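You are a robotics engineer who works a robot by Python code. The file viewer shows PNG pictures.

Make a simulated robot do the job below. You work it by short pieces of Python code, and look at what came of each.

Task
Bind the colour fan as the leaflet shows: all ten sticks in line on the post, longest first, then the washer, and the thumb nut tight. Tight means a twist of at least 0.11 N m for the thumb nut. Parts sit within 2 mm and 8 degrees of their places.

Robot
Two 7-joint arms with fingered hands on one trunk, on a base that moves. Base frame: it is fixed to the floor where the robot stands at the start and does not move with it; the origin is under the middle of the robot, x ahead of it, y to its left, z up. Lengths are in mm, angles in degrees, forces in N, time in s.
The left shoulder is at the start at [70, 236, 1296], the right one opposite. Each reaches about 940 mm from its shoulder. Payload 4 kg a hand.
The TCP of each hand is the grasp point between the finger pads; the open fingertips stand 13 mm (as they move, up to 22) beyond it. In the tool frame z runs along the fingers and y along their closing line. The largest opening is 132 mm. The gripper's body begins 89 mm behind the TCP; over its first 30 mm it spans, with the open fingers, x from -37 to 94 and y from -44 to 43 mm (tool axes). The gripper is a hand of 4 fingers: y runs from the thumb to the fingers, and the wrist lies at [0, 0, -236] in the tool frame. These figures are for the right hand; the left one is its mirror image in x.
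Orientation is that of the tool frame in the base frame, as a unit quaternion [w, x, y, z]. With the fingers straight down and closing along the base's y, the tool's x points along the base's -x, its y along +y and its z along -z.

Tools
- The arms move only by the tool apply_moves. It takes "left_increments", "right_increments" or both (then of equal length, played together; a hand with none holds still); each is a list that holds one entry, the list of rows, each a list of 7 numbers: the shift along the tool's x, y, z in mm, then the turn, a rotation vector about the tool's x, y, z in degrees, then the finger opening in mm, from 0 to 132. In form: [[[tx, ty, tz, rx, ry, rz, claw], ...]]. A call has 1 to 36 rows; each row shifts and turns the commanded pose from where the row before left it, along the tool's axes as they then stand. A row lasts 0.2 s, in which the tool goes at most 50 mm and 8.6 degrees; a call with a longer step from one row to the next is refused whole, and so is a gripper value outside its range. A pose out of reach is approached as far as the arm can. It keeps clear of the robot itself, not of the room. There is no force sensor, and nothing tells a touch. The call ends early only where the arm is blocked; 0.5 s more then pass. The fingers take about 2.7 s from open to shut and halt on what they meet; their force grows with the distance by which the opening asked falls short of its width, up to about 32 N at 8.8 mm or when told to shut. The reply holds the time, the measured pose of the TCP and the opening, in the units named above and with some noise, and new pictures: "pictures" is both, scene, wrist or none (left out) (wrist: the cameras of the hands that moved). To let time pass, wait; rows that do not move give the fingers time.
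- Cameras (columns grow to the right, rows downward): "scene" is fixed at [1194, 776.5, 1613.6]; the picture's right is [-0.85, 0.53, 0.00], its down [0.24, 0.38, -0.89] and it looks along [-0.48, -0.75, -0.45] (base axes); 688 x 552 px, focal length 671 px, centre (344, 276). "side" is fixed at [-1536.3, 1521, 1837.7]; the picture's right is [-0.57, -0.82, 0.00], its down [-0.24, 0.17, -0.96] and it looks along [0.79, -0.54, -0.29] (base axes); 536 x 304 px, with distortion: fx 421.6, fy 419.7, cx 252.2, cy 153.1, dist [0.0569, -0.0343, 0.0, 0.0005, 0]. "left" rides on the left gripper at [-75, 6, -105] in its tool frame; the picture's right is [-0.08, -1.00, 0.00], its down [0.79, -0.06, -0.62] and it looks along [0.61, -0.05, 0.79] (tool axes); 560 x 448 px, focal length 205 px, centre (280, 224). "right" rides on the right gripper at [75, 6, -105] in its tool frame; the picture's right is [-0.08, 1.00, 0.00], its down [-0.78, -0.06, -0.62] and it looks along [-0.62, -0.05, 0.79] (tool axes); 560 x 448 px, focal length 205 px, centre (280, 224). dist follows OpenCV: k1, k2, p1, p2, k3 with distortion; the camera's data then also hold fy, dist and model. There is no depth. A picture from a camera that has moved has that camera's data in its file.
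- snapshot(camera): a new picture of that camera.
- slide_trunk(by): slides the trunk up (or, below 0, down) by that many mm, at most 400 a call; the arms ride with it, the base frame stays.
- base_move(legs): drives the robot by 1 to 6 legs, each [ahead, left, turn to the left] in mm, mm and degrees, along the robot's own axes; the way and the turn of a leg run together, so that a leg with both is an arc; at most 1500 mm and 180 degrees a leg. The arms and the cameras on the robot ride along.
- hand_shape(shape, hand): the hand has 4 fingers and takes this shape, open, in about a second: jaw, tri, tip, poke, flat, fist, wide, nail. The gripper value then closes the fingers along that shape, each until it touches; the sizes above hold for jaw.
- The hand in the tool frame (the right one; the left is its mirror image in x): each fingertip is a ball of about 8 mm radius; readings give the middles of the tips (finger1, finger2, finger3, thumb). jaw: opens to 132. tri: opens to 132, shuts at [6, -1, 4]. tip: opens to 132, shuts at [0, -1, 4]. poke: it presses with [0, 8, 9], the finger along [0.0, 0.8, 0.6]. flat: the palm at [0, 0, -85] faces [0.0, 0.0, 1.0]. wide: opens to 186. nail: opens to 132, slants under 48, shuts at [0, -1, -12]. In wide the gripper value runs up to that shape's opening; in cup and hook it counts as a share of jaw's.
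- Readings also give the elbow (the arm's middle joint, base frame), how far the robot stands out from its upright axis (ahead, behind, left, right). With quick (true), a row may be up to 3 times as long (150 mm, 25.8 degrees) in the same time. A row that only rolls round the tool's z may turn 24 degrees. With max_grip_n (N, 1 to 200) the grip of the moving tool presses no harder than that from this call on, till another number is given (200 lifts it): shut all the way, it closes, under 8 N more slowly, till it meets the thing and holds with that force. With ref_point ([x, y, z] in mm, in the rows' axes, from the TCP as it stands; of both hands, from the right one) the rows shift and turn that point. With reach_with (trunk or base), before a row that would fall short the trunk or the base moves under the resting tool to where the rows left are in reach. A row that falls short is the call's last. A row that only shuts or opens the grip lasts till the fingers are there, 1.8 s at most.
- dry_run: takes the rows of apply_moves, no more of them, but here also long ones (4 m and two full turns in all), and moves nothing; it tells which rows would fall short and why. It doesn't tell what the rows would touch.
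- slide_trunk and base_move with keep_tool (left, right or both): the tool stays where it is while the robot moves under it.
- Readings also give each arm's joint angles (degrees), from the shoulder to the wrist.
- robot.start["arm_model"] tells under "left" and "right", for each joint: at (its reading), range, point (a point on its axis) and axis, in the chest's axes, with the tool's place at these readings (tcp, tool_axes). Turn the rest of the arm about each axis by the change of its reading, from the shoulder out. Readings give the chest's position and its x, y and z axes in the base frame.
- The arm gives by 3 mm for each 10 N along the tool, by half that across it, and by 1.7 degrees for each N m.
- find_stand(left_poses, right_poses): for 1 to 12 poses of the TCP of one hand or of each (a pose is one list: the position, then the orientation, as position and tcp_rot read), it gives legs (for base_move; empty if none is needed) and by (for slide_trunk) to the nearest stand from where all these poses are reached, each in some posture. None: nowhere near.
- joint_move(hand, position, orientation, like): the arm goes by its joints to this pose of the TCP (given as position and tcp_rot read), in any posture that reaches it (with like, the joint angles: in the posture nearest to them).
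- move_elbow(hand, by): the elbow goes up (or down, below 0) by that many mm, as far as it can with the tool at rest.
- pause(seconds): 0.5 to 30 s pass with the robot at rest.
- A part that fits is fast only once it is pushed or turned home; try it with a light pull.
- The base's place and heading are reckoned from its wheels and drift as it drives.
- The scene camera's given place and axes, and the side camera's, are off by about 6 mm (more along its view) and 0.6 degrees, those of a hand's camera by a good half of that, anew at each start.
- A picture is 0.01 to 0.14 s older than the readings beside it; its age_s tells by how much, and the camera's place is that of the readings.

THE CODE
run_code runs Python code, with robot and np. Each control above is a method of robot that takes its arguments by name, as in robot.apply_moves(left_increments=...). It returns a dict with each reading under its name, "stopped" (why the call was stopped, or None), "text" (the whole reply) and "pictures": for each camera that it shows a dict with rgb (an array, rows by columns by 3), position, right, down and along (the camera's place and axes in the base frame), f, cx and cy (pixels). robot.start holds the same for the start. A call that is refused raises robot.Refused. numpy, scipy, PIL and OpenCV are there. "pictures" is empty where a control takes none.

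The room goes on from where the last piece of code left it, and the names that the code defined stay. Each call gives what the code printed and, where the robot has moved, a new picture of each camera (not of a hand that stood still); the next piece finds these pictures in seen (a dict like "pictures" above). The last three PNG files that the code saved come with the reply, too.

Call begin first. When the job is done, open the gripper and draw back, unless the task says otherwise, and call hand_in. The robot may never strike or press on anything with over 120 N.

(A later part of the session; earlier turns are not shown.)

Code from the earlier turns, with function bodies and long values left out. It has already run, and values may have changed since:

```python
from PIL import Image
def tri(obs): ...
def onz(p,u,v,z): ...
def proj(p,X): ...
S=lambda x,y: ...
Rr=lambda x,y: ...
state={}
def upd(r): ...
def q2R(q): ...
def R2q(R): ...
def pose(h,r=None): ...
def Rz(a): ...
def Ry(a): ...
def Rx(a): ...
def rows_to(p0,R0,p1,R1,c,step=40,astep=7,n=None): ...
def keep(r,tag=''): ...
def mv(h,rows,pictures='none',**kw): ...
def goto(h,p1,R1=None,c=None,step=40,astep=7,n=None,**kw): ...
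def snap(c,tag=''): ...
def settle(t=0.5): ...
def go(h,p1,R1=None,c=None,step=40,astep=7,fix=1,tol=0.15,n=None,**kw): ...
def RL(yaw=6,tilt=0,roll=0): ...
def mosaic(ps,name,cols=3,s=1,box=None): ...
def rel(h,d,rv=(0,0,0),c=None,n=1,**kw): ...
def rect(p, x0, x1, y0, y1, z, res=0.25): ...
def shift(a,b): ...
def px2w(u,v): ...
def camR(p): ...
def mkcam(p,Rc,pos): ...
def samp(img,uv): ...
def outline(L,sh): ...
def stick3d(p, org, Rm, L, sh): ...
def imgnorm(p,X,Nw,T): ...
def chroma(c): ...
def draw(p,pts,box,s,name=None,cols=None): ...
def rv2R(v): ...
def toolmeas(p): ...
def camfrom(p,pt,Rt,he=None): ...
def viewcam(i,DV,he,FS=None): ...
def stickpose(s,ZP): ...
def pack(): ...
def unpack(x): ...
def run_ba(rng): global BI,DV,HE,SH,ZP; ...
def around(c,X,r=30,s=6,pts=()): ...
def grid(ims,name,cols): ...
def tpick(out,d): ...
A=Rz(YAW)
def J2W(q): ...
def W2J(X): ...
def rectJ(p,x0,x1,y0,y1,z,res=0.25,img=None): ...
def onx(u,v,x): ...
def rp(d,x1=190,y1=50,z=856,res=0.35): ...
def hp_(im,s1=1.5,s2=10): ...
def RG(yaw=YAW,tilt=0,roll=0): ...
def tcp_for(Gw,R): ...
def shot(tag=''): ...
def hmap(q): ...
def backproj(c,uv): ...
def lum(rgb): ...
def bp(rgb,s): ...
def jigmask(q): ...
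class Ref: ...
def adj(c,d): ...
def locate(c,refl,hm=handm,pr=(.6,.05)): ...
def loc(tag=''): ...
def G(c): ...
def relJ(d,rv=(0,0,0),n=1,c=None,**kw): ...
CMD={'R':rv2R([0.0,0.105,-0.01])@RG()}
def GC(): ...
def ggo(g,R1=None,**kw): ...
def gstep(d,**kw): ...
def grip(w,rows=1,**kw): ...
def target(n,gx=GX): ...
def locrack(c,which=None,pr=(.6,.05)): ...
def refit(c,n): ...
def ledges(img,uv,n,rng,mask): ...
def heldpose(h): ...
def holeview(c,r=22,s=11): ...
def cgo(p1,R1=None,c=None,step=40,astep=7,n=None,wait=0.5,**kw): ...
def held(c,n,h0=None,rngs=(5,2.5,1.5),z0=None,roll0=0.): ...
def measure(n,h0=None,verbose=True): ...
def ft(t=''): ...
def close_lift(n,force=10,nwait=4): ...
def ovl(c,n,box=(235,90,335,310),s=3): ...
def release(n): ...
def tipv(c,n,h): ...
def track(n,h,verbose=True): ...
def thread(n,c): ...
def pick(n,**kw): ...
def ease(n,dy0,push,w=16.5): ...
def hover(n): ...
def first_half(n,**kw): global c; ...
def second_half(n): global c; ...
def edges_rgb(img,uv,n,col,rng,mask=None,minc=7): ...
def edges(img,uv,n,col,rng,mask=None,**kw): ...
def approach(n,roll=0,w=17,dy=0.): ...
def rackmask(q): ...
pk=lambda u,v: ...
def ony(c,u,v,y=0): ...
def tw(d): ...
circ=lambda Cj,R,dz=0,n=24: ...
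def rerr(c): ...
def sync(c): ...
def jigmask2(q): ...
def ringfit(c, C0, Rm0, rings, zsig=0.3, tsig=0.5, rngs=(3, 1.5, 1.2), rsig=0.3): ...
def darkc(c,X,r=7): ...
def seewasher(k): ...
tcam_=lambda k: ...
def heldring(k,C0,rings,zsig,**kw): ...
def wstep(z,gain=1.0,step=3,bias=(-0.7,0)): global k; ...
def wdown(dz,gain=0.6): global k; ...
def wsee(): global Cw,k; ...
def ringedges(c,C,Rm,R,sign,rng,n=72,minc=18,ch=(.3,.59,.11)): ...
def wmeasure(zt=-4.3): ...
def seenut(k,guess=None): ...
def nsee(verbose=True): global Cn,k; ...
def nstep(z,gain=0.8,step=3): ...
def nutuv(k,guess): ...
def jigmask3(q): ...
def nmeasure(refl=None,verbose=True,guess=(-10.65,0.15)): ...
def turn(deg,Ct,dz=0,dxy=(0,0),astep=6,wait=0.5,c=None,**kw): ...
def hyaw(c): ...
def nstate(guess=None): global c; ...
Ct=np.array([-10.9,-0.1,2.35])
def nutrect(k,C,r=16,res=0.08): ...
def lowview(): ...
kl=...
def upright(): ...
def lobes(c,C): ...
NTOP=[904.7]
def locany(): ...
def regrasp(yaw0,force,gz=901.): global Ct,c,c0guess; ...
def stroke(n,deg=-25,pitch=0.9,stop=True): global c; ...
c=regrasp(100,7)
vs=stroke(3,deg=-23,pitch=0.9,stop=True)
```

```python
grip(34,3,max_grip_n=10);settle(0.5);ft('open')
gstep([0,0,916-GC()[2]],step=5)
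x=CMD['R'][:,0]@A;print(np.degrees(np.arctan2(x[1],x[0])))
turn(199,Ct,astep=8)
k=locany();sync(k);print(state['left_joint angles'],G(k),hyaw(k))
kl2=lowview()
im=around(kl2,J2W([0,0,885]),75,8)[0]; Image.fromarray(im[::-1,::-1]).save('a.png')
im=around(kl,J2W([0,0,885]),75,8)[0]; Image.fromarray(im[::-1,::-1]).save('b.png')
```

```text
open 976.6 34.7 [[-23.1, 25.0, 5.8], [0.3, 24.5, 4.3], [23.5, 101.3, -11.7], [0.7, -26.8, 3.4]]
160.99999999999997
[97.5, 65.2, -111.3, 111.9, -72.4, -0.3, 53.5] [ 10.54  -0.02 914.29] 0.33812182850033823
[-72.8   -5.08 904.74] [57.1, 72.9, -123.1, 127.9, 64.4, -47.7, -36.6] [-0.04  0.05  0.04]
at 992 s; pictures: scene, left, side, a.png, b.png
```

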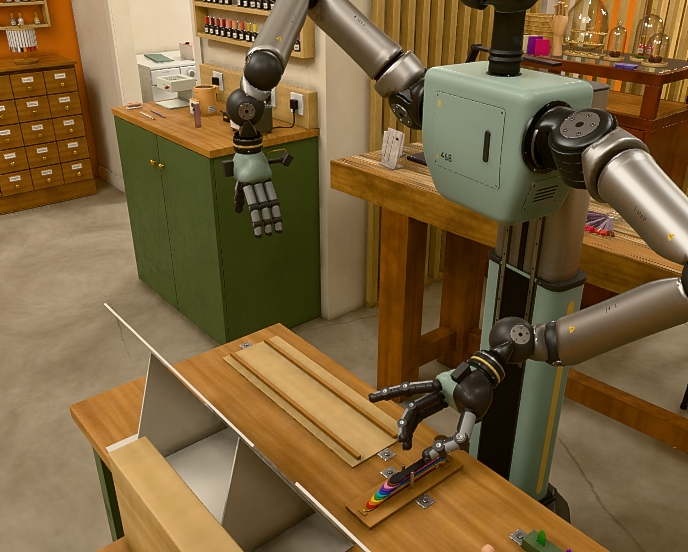

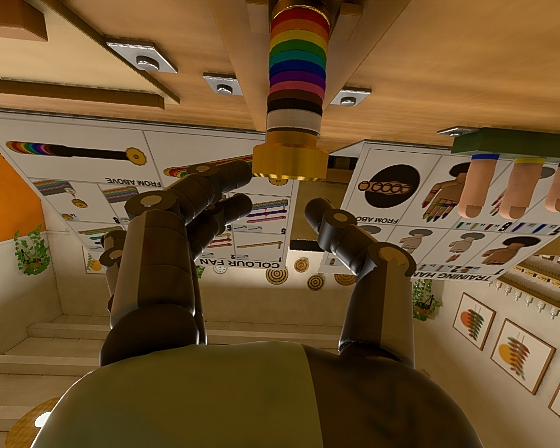

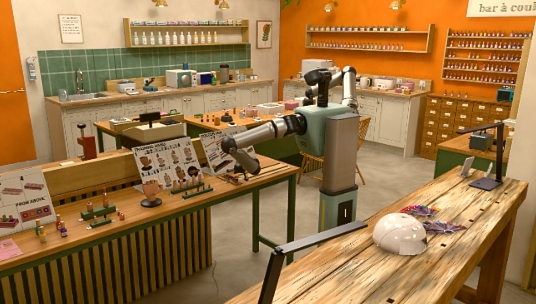

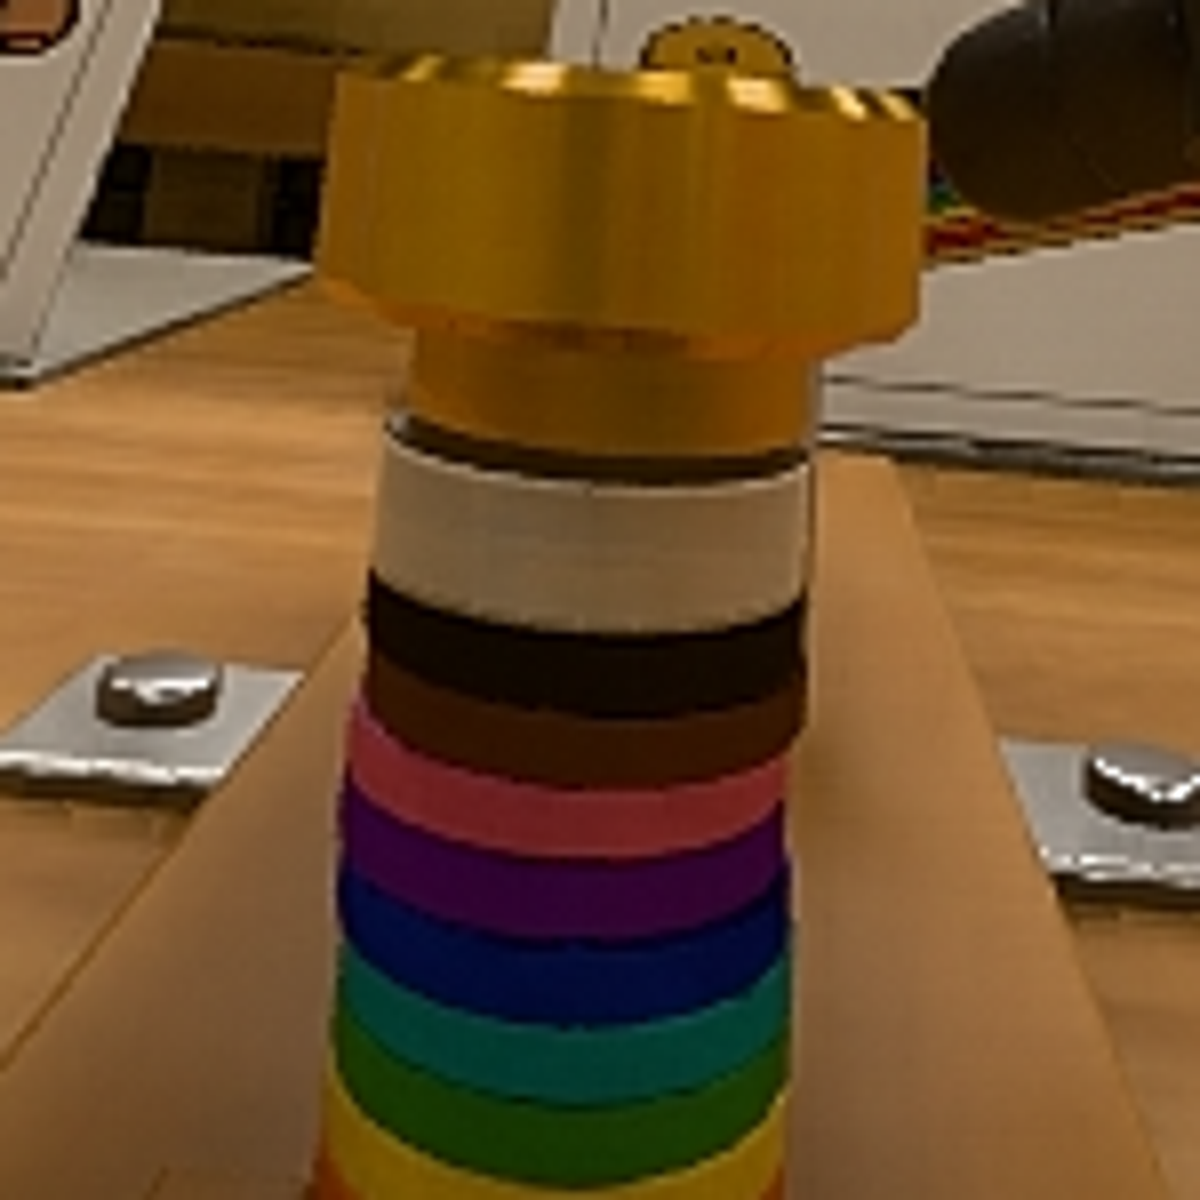

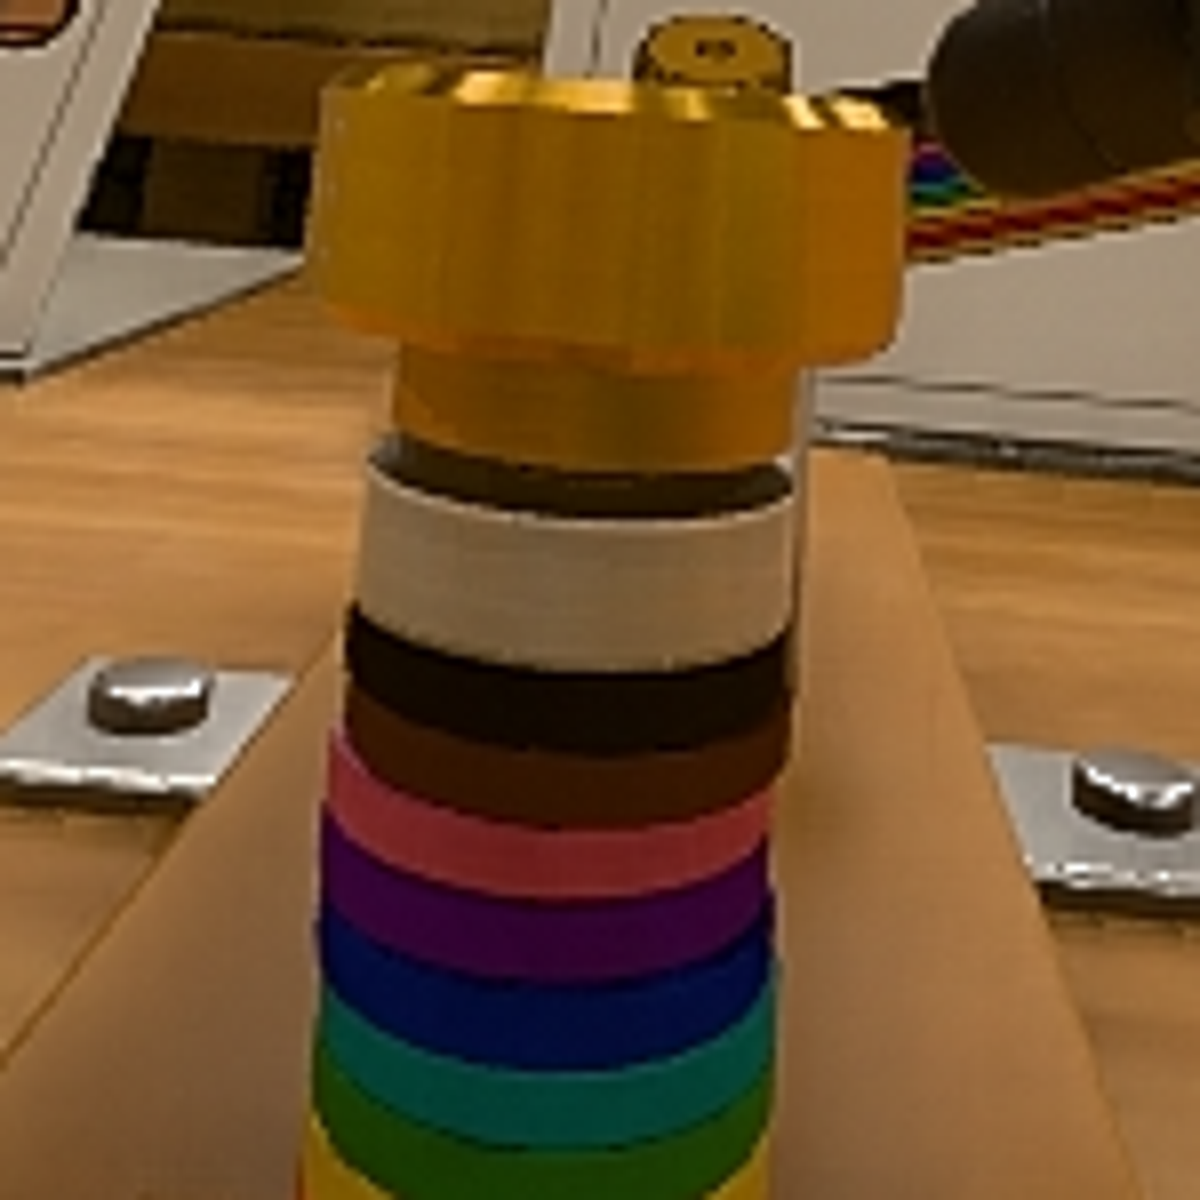

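```python
upright()
ggo([10.7,0,930],RG(),step=10)
NTOP[0]=903.6
c=regrasp(100,7,gz=899.8)
draw(c,[],(200,130,360,260),6,'b.png')
```

```text
[100.4, 64.4, -105.3, 109.8, -79.9, 4.0, 52.7] [ 0.07 -0.16  0.03] [ 1.55  0.97 -2.2 ]
yaw 100.05 (cmd err 0.05) top-post [1.56 1.41 2.93] ray z 905.12 miss 1.72 uv [277.67 200.03] lobe 9.8 (0.28) ncc 0.58 G-GC [-0.12 -0.94 -1.03] j7 156.3
gripped 1010.8 13.9 [[-23.0, 15.6, 5.3], [0.3, 17.1, 5.1], [23.1, 83.2, 0.8], [-0.6, -14.8, 2.9]]
yaw 100.08 (cmd err 0.08) top-post [1.51 1.14 3.06] ray z 904.86 miss 1.63 uv [277.36 199.11] lobe 8.5 (0.29) ncc 0.58 G-GC [-0.53 -0.6  -0.94] j7 156.3
at 1011 s; pictures: scene, left, side, b.png
```

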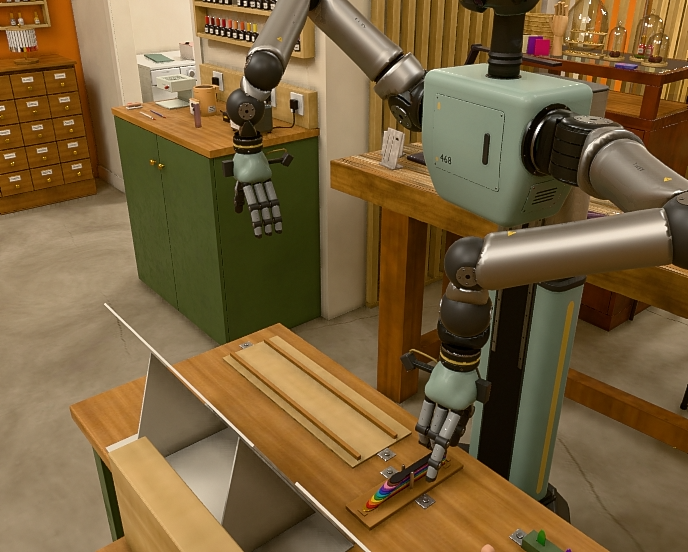

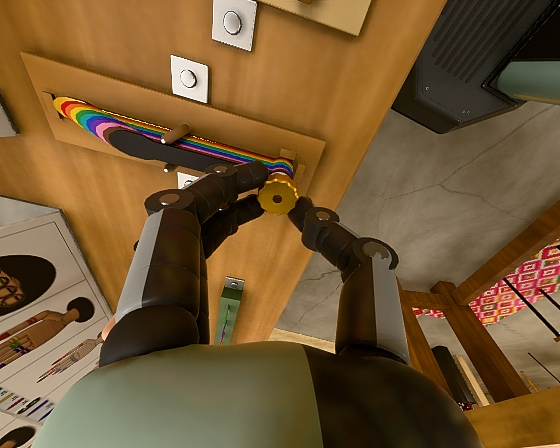

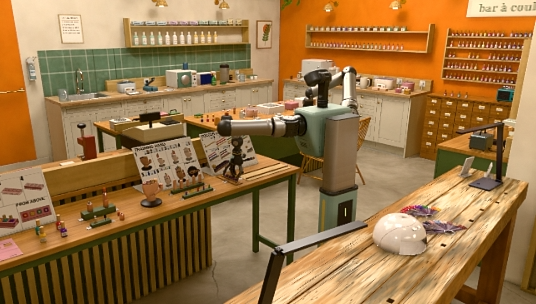

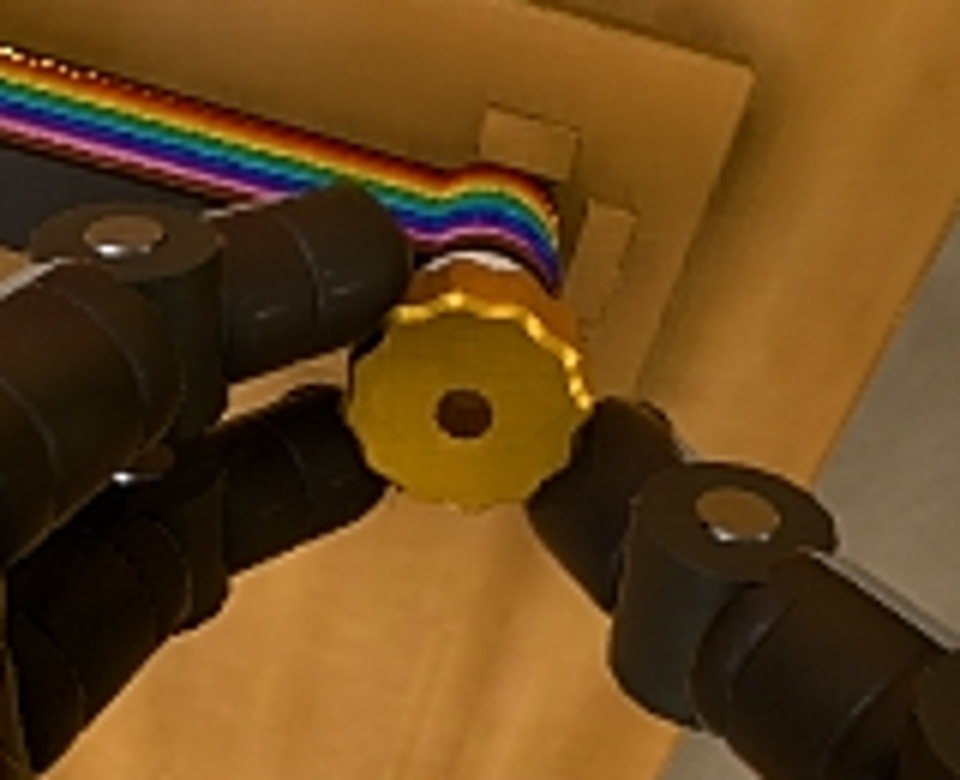

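```python
vs=stroke(1,deg=-23,pitch=0.8,stop=False)
vs+=stroke(5,deg=-23,pitch=0.8,stop=True)[1:]
ft('after')
grid(vs,'a.png',4)
draw(c,[],(200,130,360,260),6,'b.png')
```

```text
yaw 77.08 (cmd err 0.08) top-post [1.94 0.36 3.25] ray z 904.93 miss 1.77 uv [277.69 198.63] lobe 10.0 (0.37) ncc 0.67 G-GC [-0.3  -0.27 -0.67] j7 131.7
yaw 54.30 (cmd err 0.30) top-post [1.69 0.59 2.26] ray z 904.97 miss 0.97 uv [278.29 199.  ] lobe 10.9 (0.36) ncc 0.72 G-GC [-0.29  0.39 -1.54] j7 107.8
yaw 31.13 (cmd err 0.13) top-post [ 1.66 -1.38  2.23] ray z 903.78 miss 2.01 uv [278.04 198.9 ] lobe 10.1 (0.34) ncc 0.75 G-GC [-0.09 -0.5  -1.53] j7 83.9
yaw 8.07 (cmd err 0.07) top-post [ 1.74 -0.76  1.27] ray z 904.20 miss 0.94 uv [278.62 199.49] lobe 11.7 (0.37) ncc 0.87 G-GC [ 0.28  0.01 -2.42] j7 61.2
yaw -14.82 (cmd err 0.18) top-post [ 1.58 -1.12  1.7 ] ray z 904.94 miss 0.60 uv [278.34 199.65] lobe 12.9 (0.39) ncc 0.83 G-GC [ 0.72  0.38 -1.96] j7 38.7
yaw -37.75 (cmd err 0.25) top-post [-0.51 -1.51  1.43] ray z 902.61 miss 1.48 uv [278.35 199.5 ] lobe 12.0 (0.35) ncc 0.58 G-GC [-0.25  0.34 -2.14] j7 17.1
after 1022.1 14.1 [[-22.5, 15.6, 5.1], [-0.3, 16.6, 5.1], [23.3, 77.5, 2.8], [-0.1, -15.2, 2.7]]
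at 1022 s; pictures: scene, left, side, a.png, b.png
```

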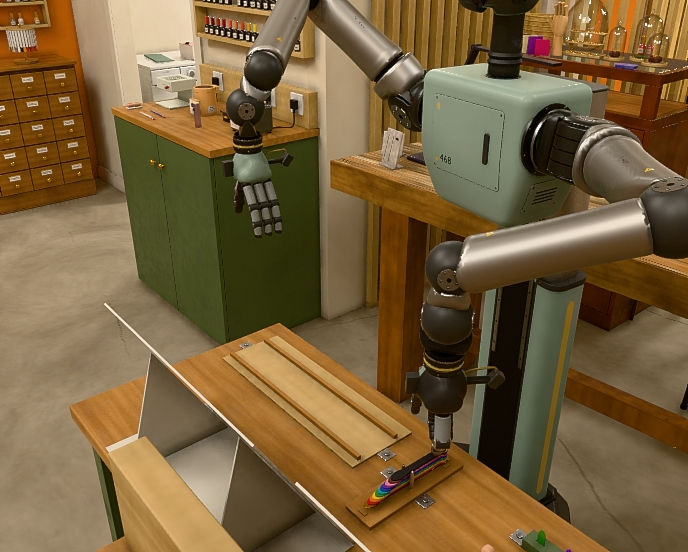

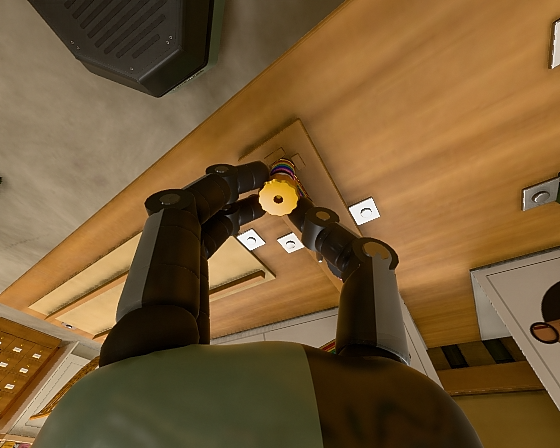

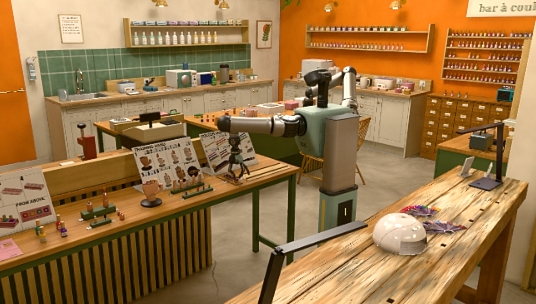

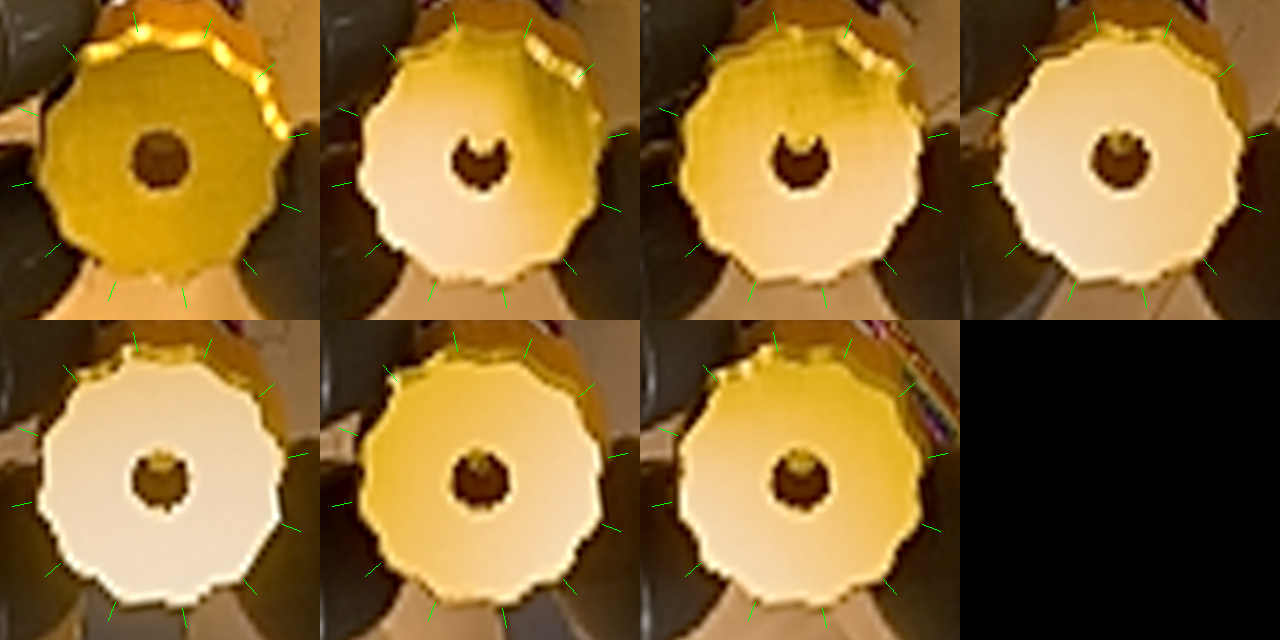

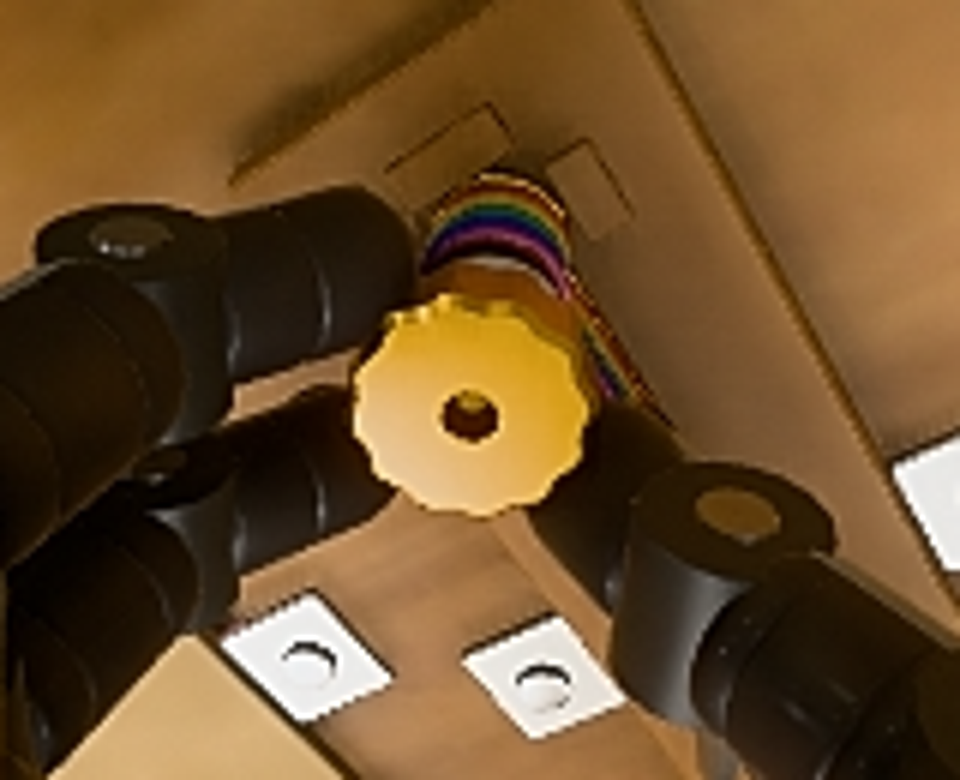

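```python
vs=stroke(7,deg=-23,pitch=0.0,stop=True)
ft('after')
grid(vs,'a.png',4)
draw(c,[],(200,130,360,260),6,'b.png')
```

```text
yaw -60.92 (cmd err 0.08) top-post [ 0.16 -0.45  1.19] ray z 902.20 miss 0.07 uv [279.29 199.29] lobe 12.1 (0.36) ncc 0.60 G-GC [ 0.47  0.89 -2.35] j7 -4.4
yaw -83.93 (cmd err 0.07) top-post [-0.49 -1.55  0.74] ray z 903.45 miss 0.62 uv [279.63 199.11] lobe 10.5 (0.33) ncc 0.56 G-GC [ 0.25 -0.23 -2.79] j7 -25.5
yaw -106.80 (cmd err 0.20) top-post [-1.05 -1.09  0.48] ray z 902.97 miss 0.64 uv [278.87 198.89] lobe 10.6 (0.31) ncc 0.60 G-GC [ 0.42 -0.6  -3.07] j7 -46.9
yaw -130.14 (cmd err -0.14) top-post [-1.4   0.36  1.18] ray z 902.57 miss 1.26 uv [278.13 198.45] lobe 12.3 (0.28) ncc 0.72 G-GC [ 0.3  -0.45 -2.42] j7 -68.6
yaw -152.89 (cmd err 0.11) top-post [-0.94  0.75  1.1 ] ray z 902.25 miss 1.07 uv [278.24 198.7 ] lobe 12.6 (0.29) ncc 0.74 G-GC [ 0.57 -0.57 -2.48] j7 -90.1
yaw -175.92 (cmd err 0.08) top-post [-1.81  0.69  0.13] ray z 903.29 miss 0.73 uv [278.38 199.18] lobe 11.7 (0.33) ncc 0.68 G-GC [-0.42 -1.   -3.45] j7 -112.9
yaw 161.24 (cmd err 0.24) top-post [-0.44  1.38  0.46] ray z 902.17 miss 1.13 uv [278.95 199.11] lobe 11.5 (0.37) ncc 0.61 G-GC [ 0.08 -0.51 -2.99] j7 -136.8
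after 1036.0 14.2 [[-22.4, 14.8, 5.0], [-0.5, 14.2, 4.5], [22.7, 80.8, 3.9], [-0.5, -14.7, 2.8]]
at 1036 s; pictures: scene, left, side, a.png, b.png
```

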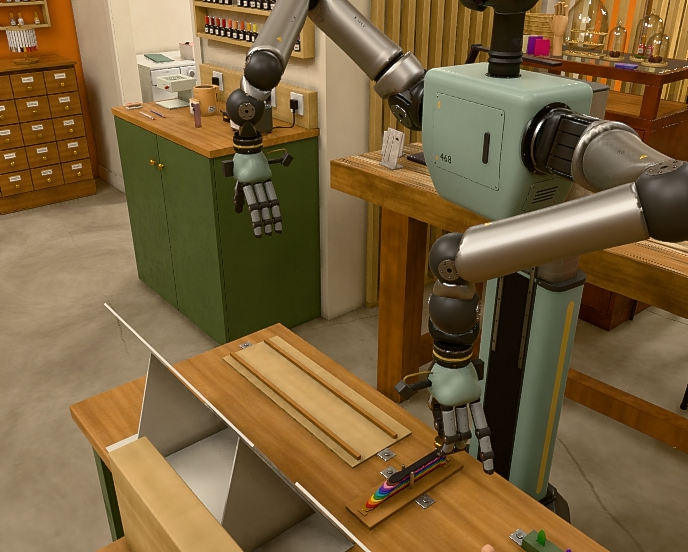

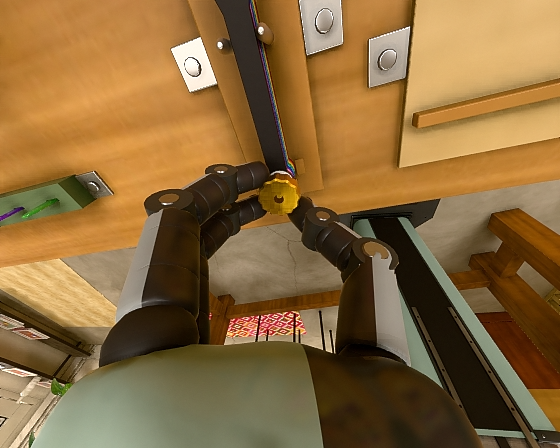

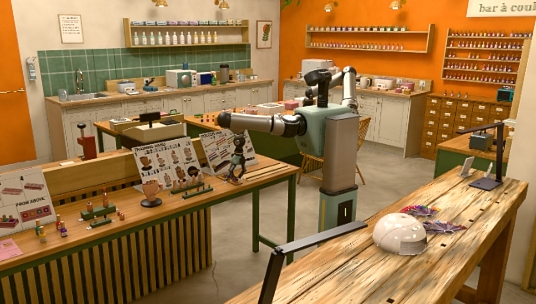

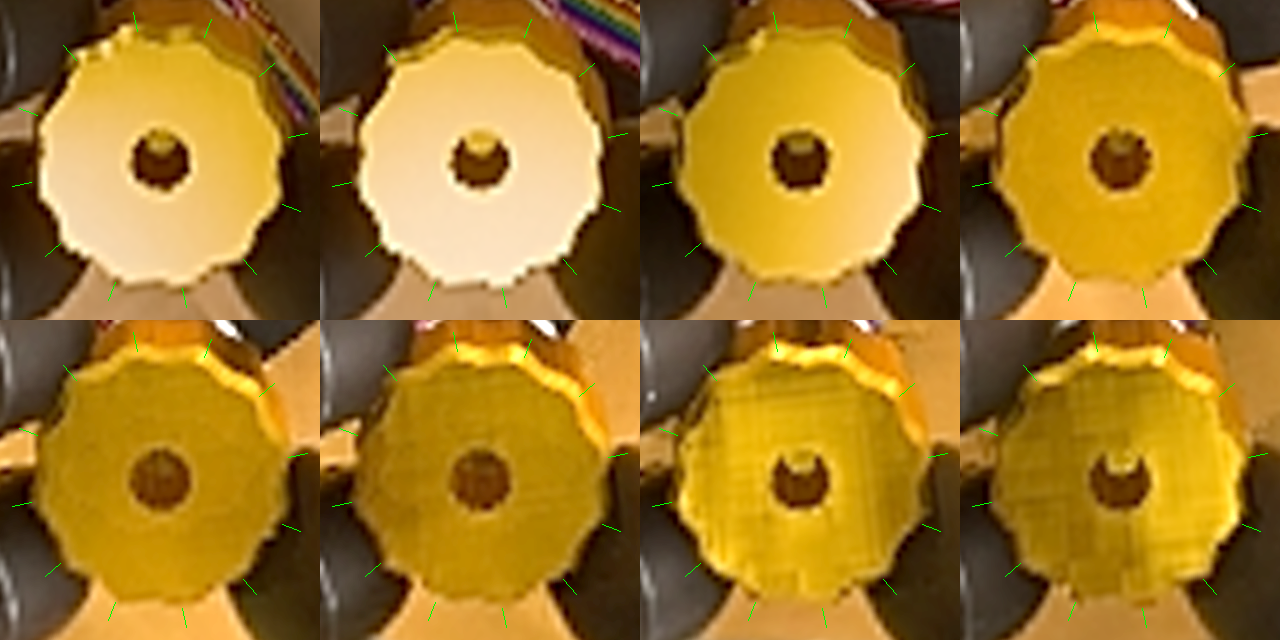

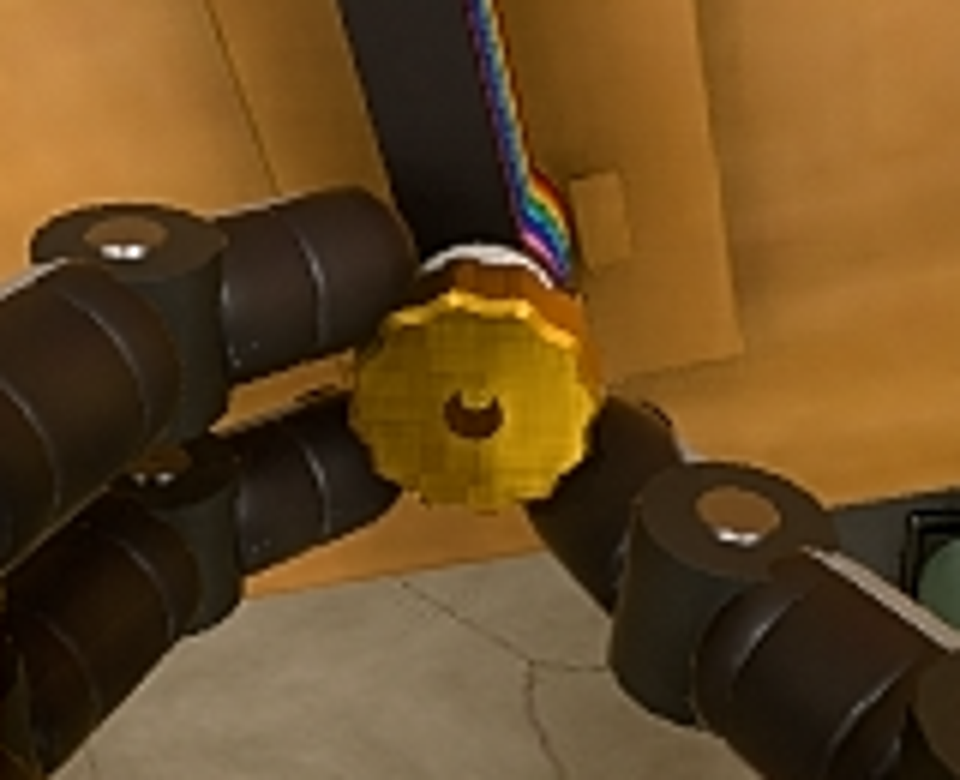

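```python
grip(34,3,max_grip_n=10);settle(0.5);ft('open')
gstep([0,0,918-GC()[2]],step=5)
turn(199,Ct,astep=8)
k=locany();sync(k);print(state['left_joint angles'],G(k),hyaw(k))
kl3=lowview()
im=around(kl3,J2W([0,0,885]),75,8)[0]; Image.fromarray(im[::-1,::-1]).save('a.png')
Image.fromarray(np.hstack([kk['rgb'][0:200,220:380][::-1,::-1] for kk in (kl,kl2,kl3)])).resize((1920,800),Image.LANCZOS).save('b.png')
```

```text
open 1039.1 34.3 [[-23.2, 25.0, 4.5], [-0.3, 25.3, 4.8], [23.6, 99.5, -8.7], [-0.5, -26.4, 4.0]]
[96.4, 65.6, -109.2, 112.1, -73.8, -0.7, 53.4] [ 10.74   1.74 913.92] 0.1863411115662634
[-72.74  -5.9  906.92] [57.9, 74.2, -122.8, 129.4, 62.8, -47.8, -36.3] [-0.24  0.11 -0.11]
at 1054 s; pictures: scene, left, side, a.png, b.png
```

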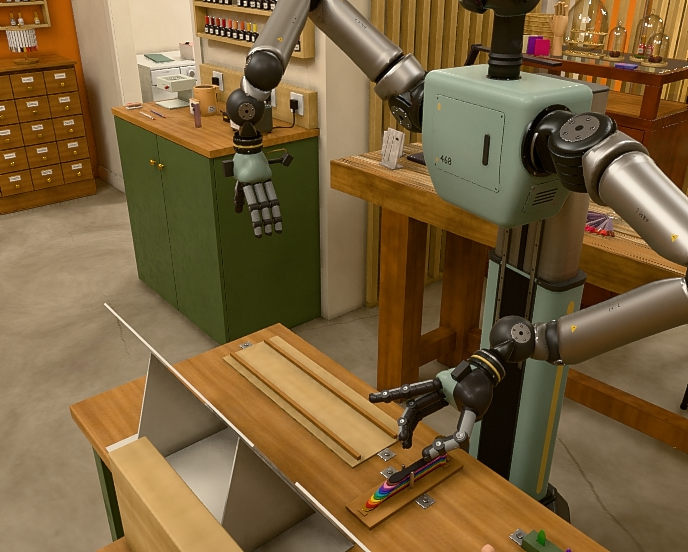

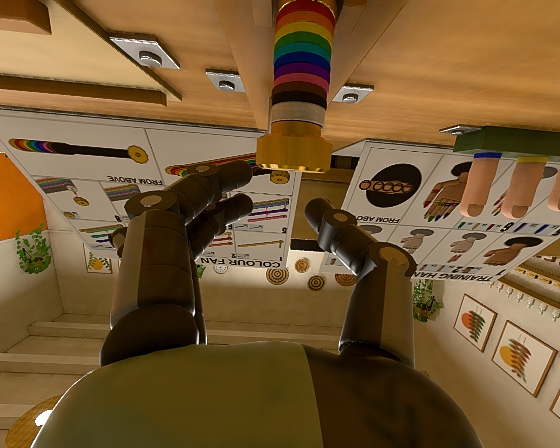

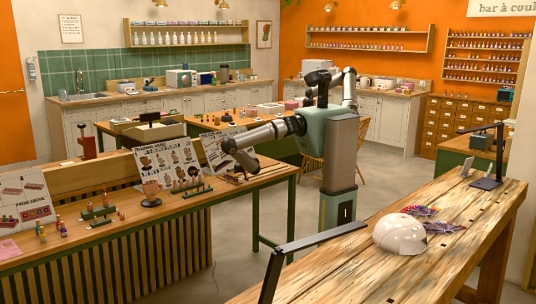

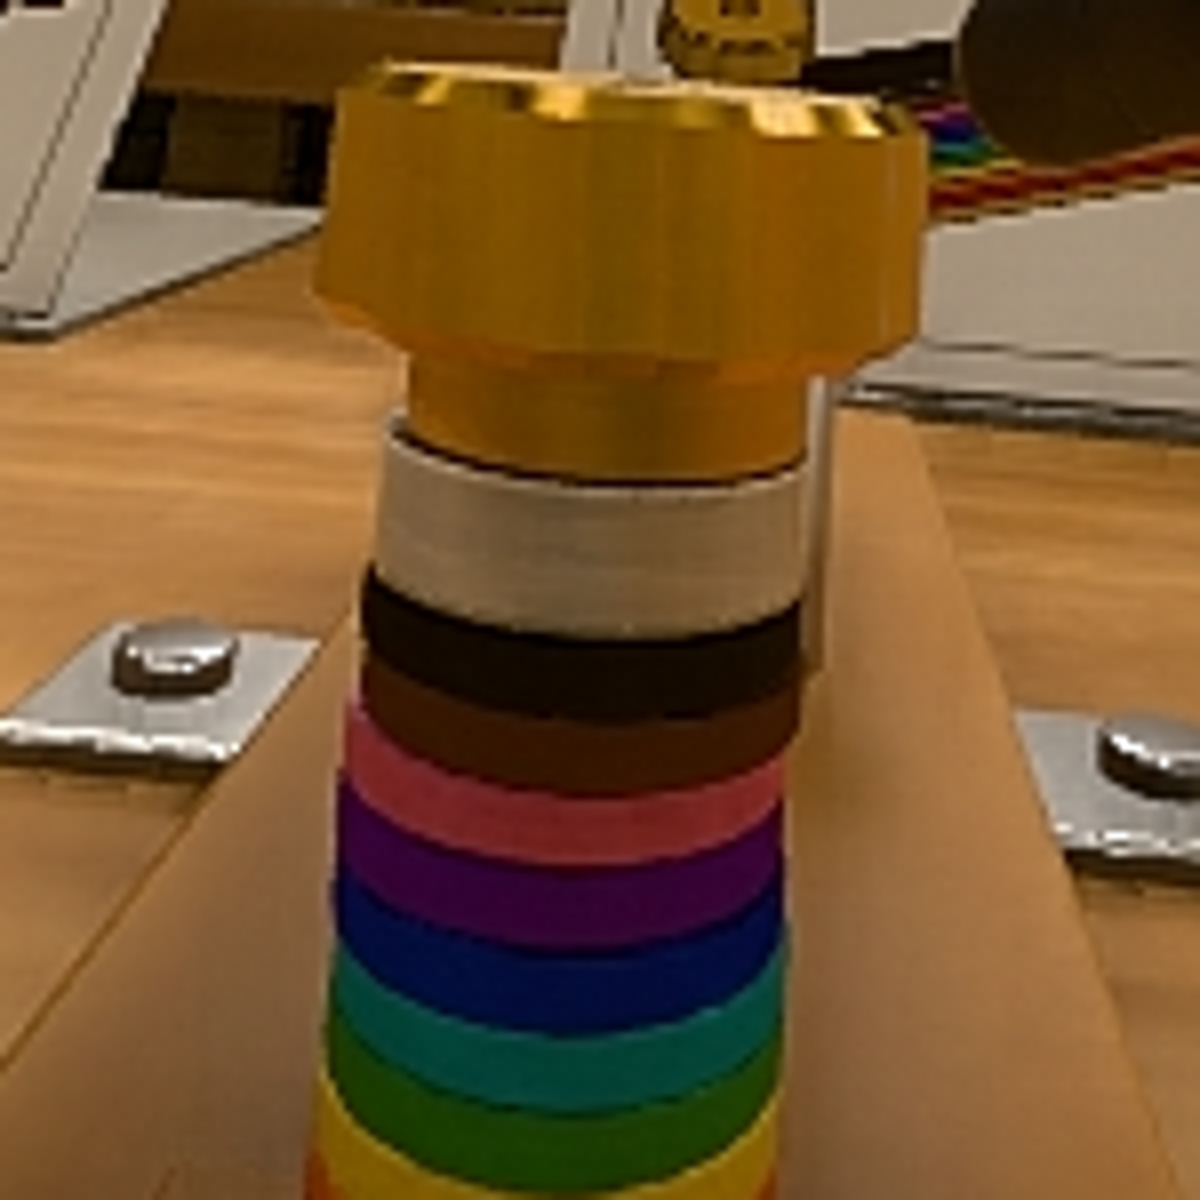

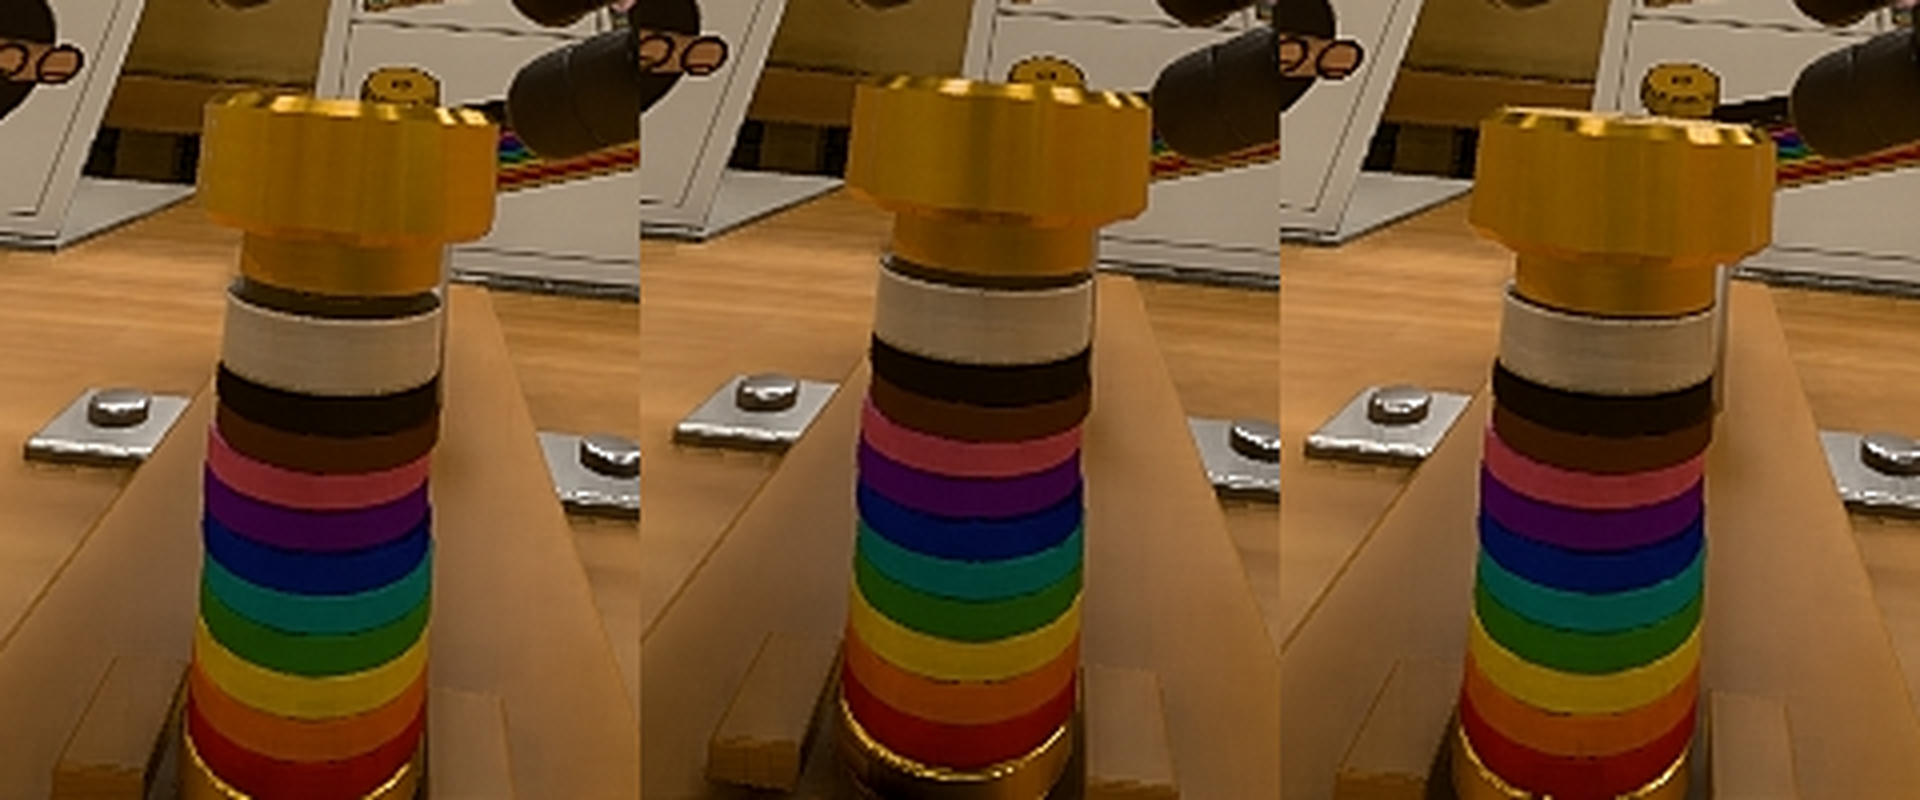

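```python
upright()
ggo([10.7,0,930],RG(),step=10)
NTOP[0]=903.2
c=regrasp(100,7,gz=899.6)
vs=stroke(1,deg=-12,pitch=0.8,stop=False)
vs+=stroke(10,deg=-12,pitch=0.8,stop=True)[1:]
ft('after')
grid(vs,'a.png',4)
draw(c,[],(200,130,360,260),6,'b.png')
```

```text
[98.3, 64.8, -102.9, 110.0, -80.7, 3.4, 52.6] [-0.08 -0.13  0.07] [0.29 0.3  0.23]
yaw 99.71 (cmd err -0.29) top-post [1.7  1.72 2.78] ray z 905.46 miss 1.89 uv [277.01 199.86] lobe 14.3 (0.27) ncc 0.59 G-GC [-0.08 -0.29 -0.52] j7 155.6
gripped 1074.5 13.5 [[-23.0, 16.1, 6.2], [0.6, 15.8, 5.4], [23.2, 85.4, 1.6], [-0.6, -14.5, 4.5]]
yaw 99.80 (cmd err -0.20) top-post [1.6  1.31 2.7 ] ray z 904.74 miss 1.74 uv [277.39 199.29] lobe 14.4 (0.39) ncc 0.59 G-GC [-0.07 -0.26 -0.57] j7 155.6
yaw 87.97 (cmd err -0.03) top-post [1.66 0.99 3.25] ray z 905.32 miss 1.57 uv [277.8  199.02] lobe 15.9 (0.28) ncc 0.63 G-GC [-0.12 -0.02 -0.01] j7 142.7
yaw 76.12 (cmd err 0.12) top-post [2.12 0.4  4.07] ray z 905.91 miss 1.92 uv [278.57 198.71] lobe 13.2 (0.35) ncc 0.67 G-GC [ 0.65 -0.05  0.91] j7 129.5
yaw 64.11 (cmd err 0.11) top-post [2.09 0.18 3.81] ray z 905.92 miss 1.75 uv [278.22 198.31] lobe 14.5 (0.38) ncc 0.71 G-GC [0.77 0.41 0.63] j7 116.9
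yaw 51.97 (cmd err -0.03) top-post [1.81 0.07 2.62] ray z 904.91 miss 1.32 uv [277.85 198.52] lobe 14.5 (0.37) ncc 0.73 G-GC [ 0.57  0.77 -0.57] j7 103.8
yaw 40.10 (cmd err 0.10) top-post [ 1.75 -1.26  3.82] ray z 905.08 miss 2.06 uv [277.73 198.47] lobe 14.2 (0.35) ncc 0.75 G-GC [0.71 0.17 0.68] j7 92.0
yaw 27.93 (cmd err -0.07) top-post [ 2.18 -0.98  2.8 ] ray z 905.53 miss 1.83 uv [278.14 200.3 ] lobe 13.7 (0.33) ncc 0.75 G-GC [ 0.48 -0.3  -0.31] j7 78.8
yaw 15.86 (cmd err -0.14) top-post [ 2.57 -1.17  3.41] ray z 907.21 miss 1.75 uv [277.96 200.28] lobe 14.9 (0.36) ncc 0.87 G-GC [ 0.94 -0.13  0.35] j7 66.9
yaw 4.06 (cmd err 0.06) top-post [ 2.38 -0.58  2.48] ray z 906.53 miss 0.66 uv [278.26 200.25] lobe 14.9 (0.34) ncc 0.86 G-GC [ 1.2   0.66 -0.58] j7 54.8
yaw -7.72 (cmd err 0.28) top-post [ 1.47 -0.72  2.37] ray z 905.13 miss 0.45 uv [278.22 200.21] lobe 14.8 (0.33) ncc 0.84 G-GC [ 0.83  1.19 -0.64] j7 42.9
yaw -19.81 (cmd err 0.19) top-post [ 1.7  -2.99  2.84] ray z 907.37 miss 2.14 uv [278.34 200.27] lobe 14.1 (0.34) ncc 0.83 G-GC [ 1.31 -0.48 -0.05] j7 31.7
yaw -32.11 (cmd err -0.11) top-post [ 0.62 -1.53  2.14] ray z 904.62 miss 0.91 uv [278.57 199.57] lobe 15.0 (0.38) ncc 0.54 G-GC [ 1.21  0.3  -0.83] j7 19.7
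after 1093.1 13.8 [[-22.2, 15.7, 4.6], [-0.2, 14.7, 4.9], [22.7, 81.9, 2.1], [0.1, -14.8, 3.6]]
at 1093 s; pictures: scene, left, side, a.png, b.png
```

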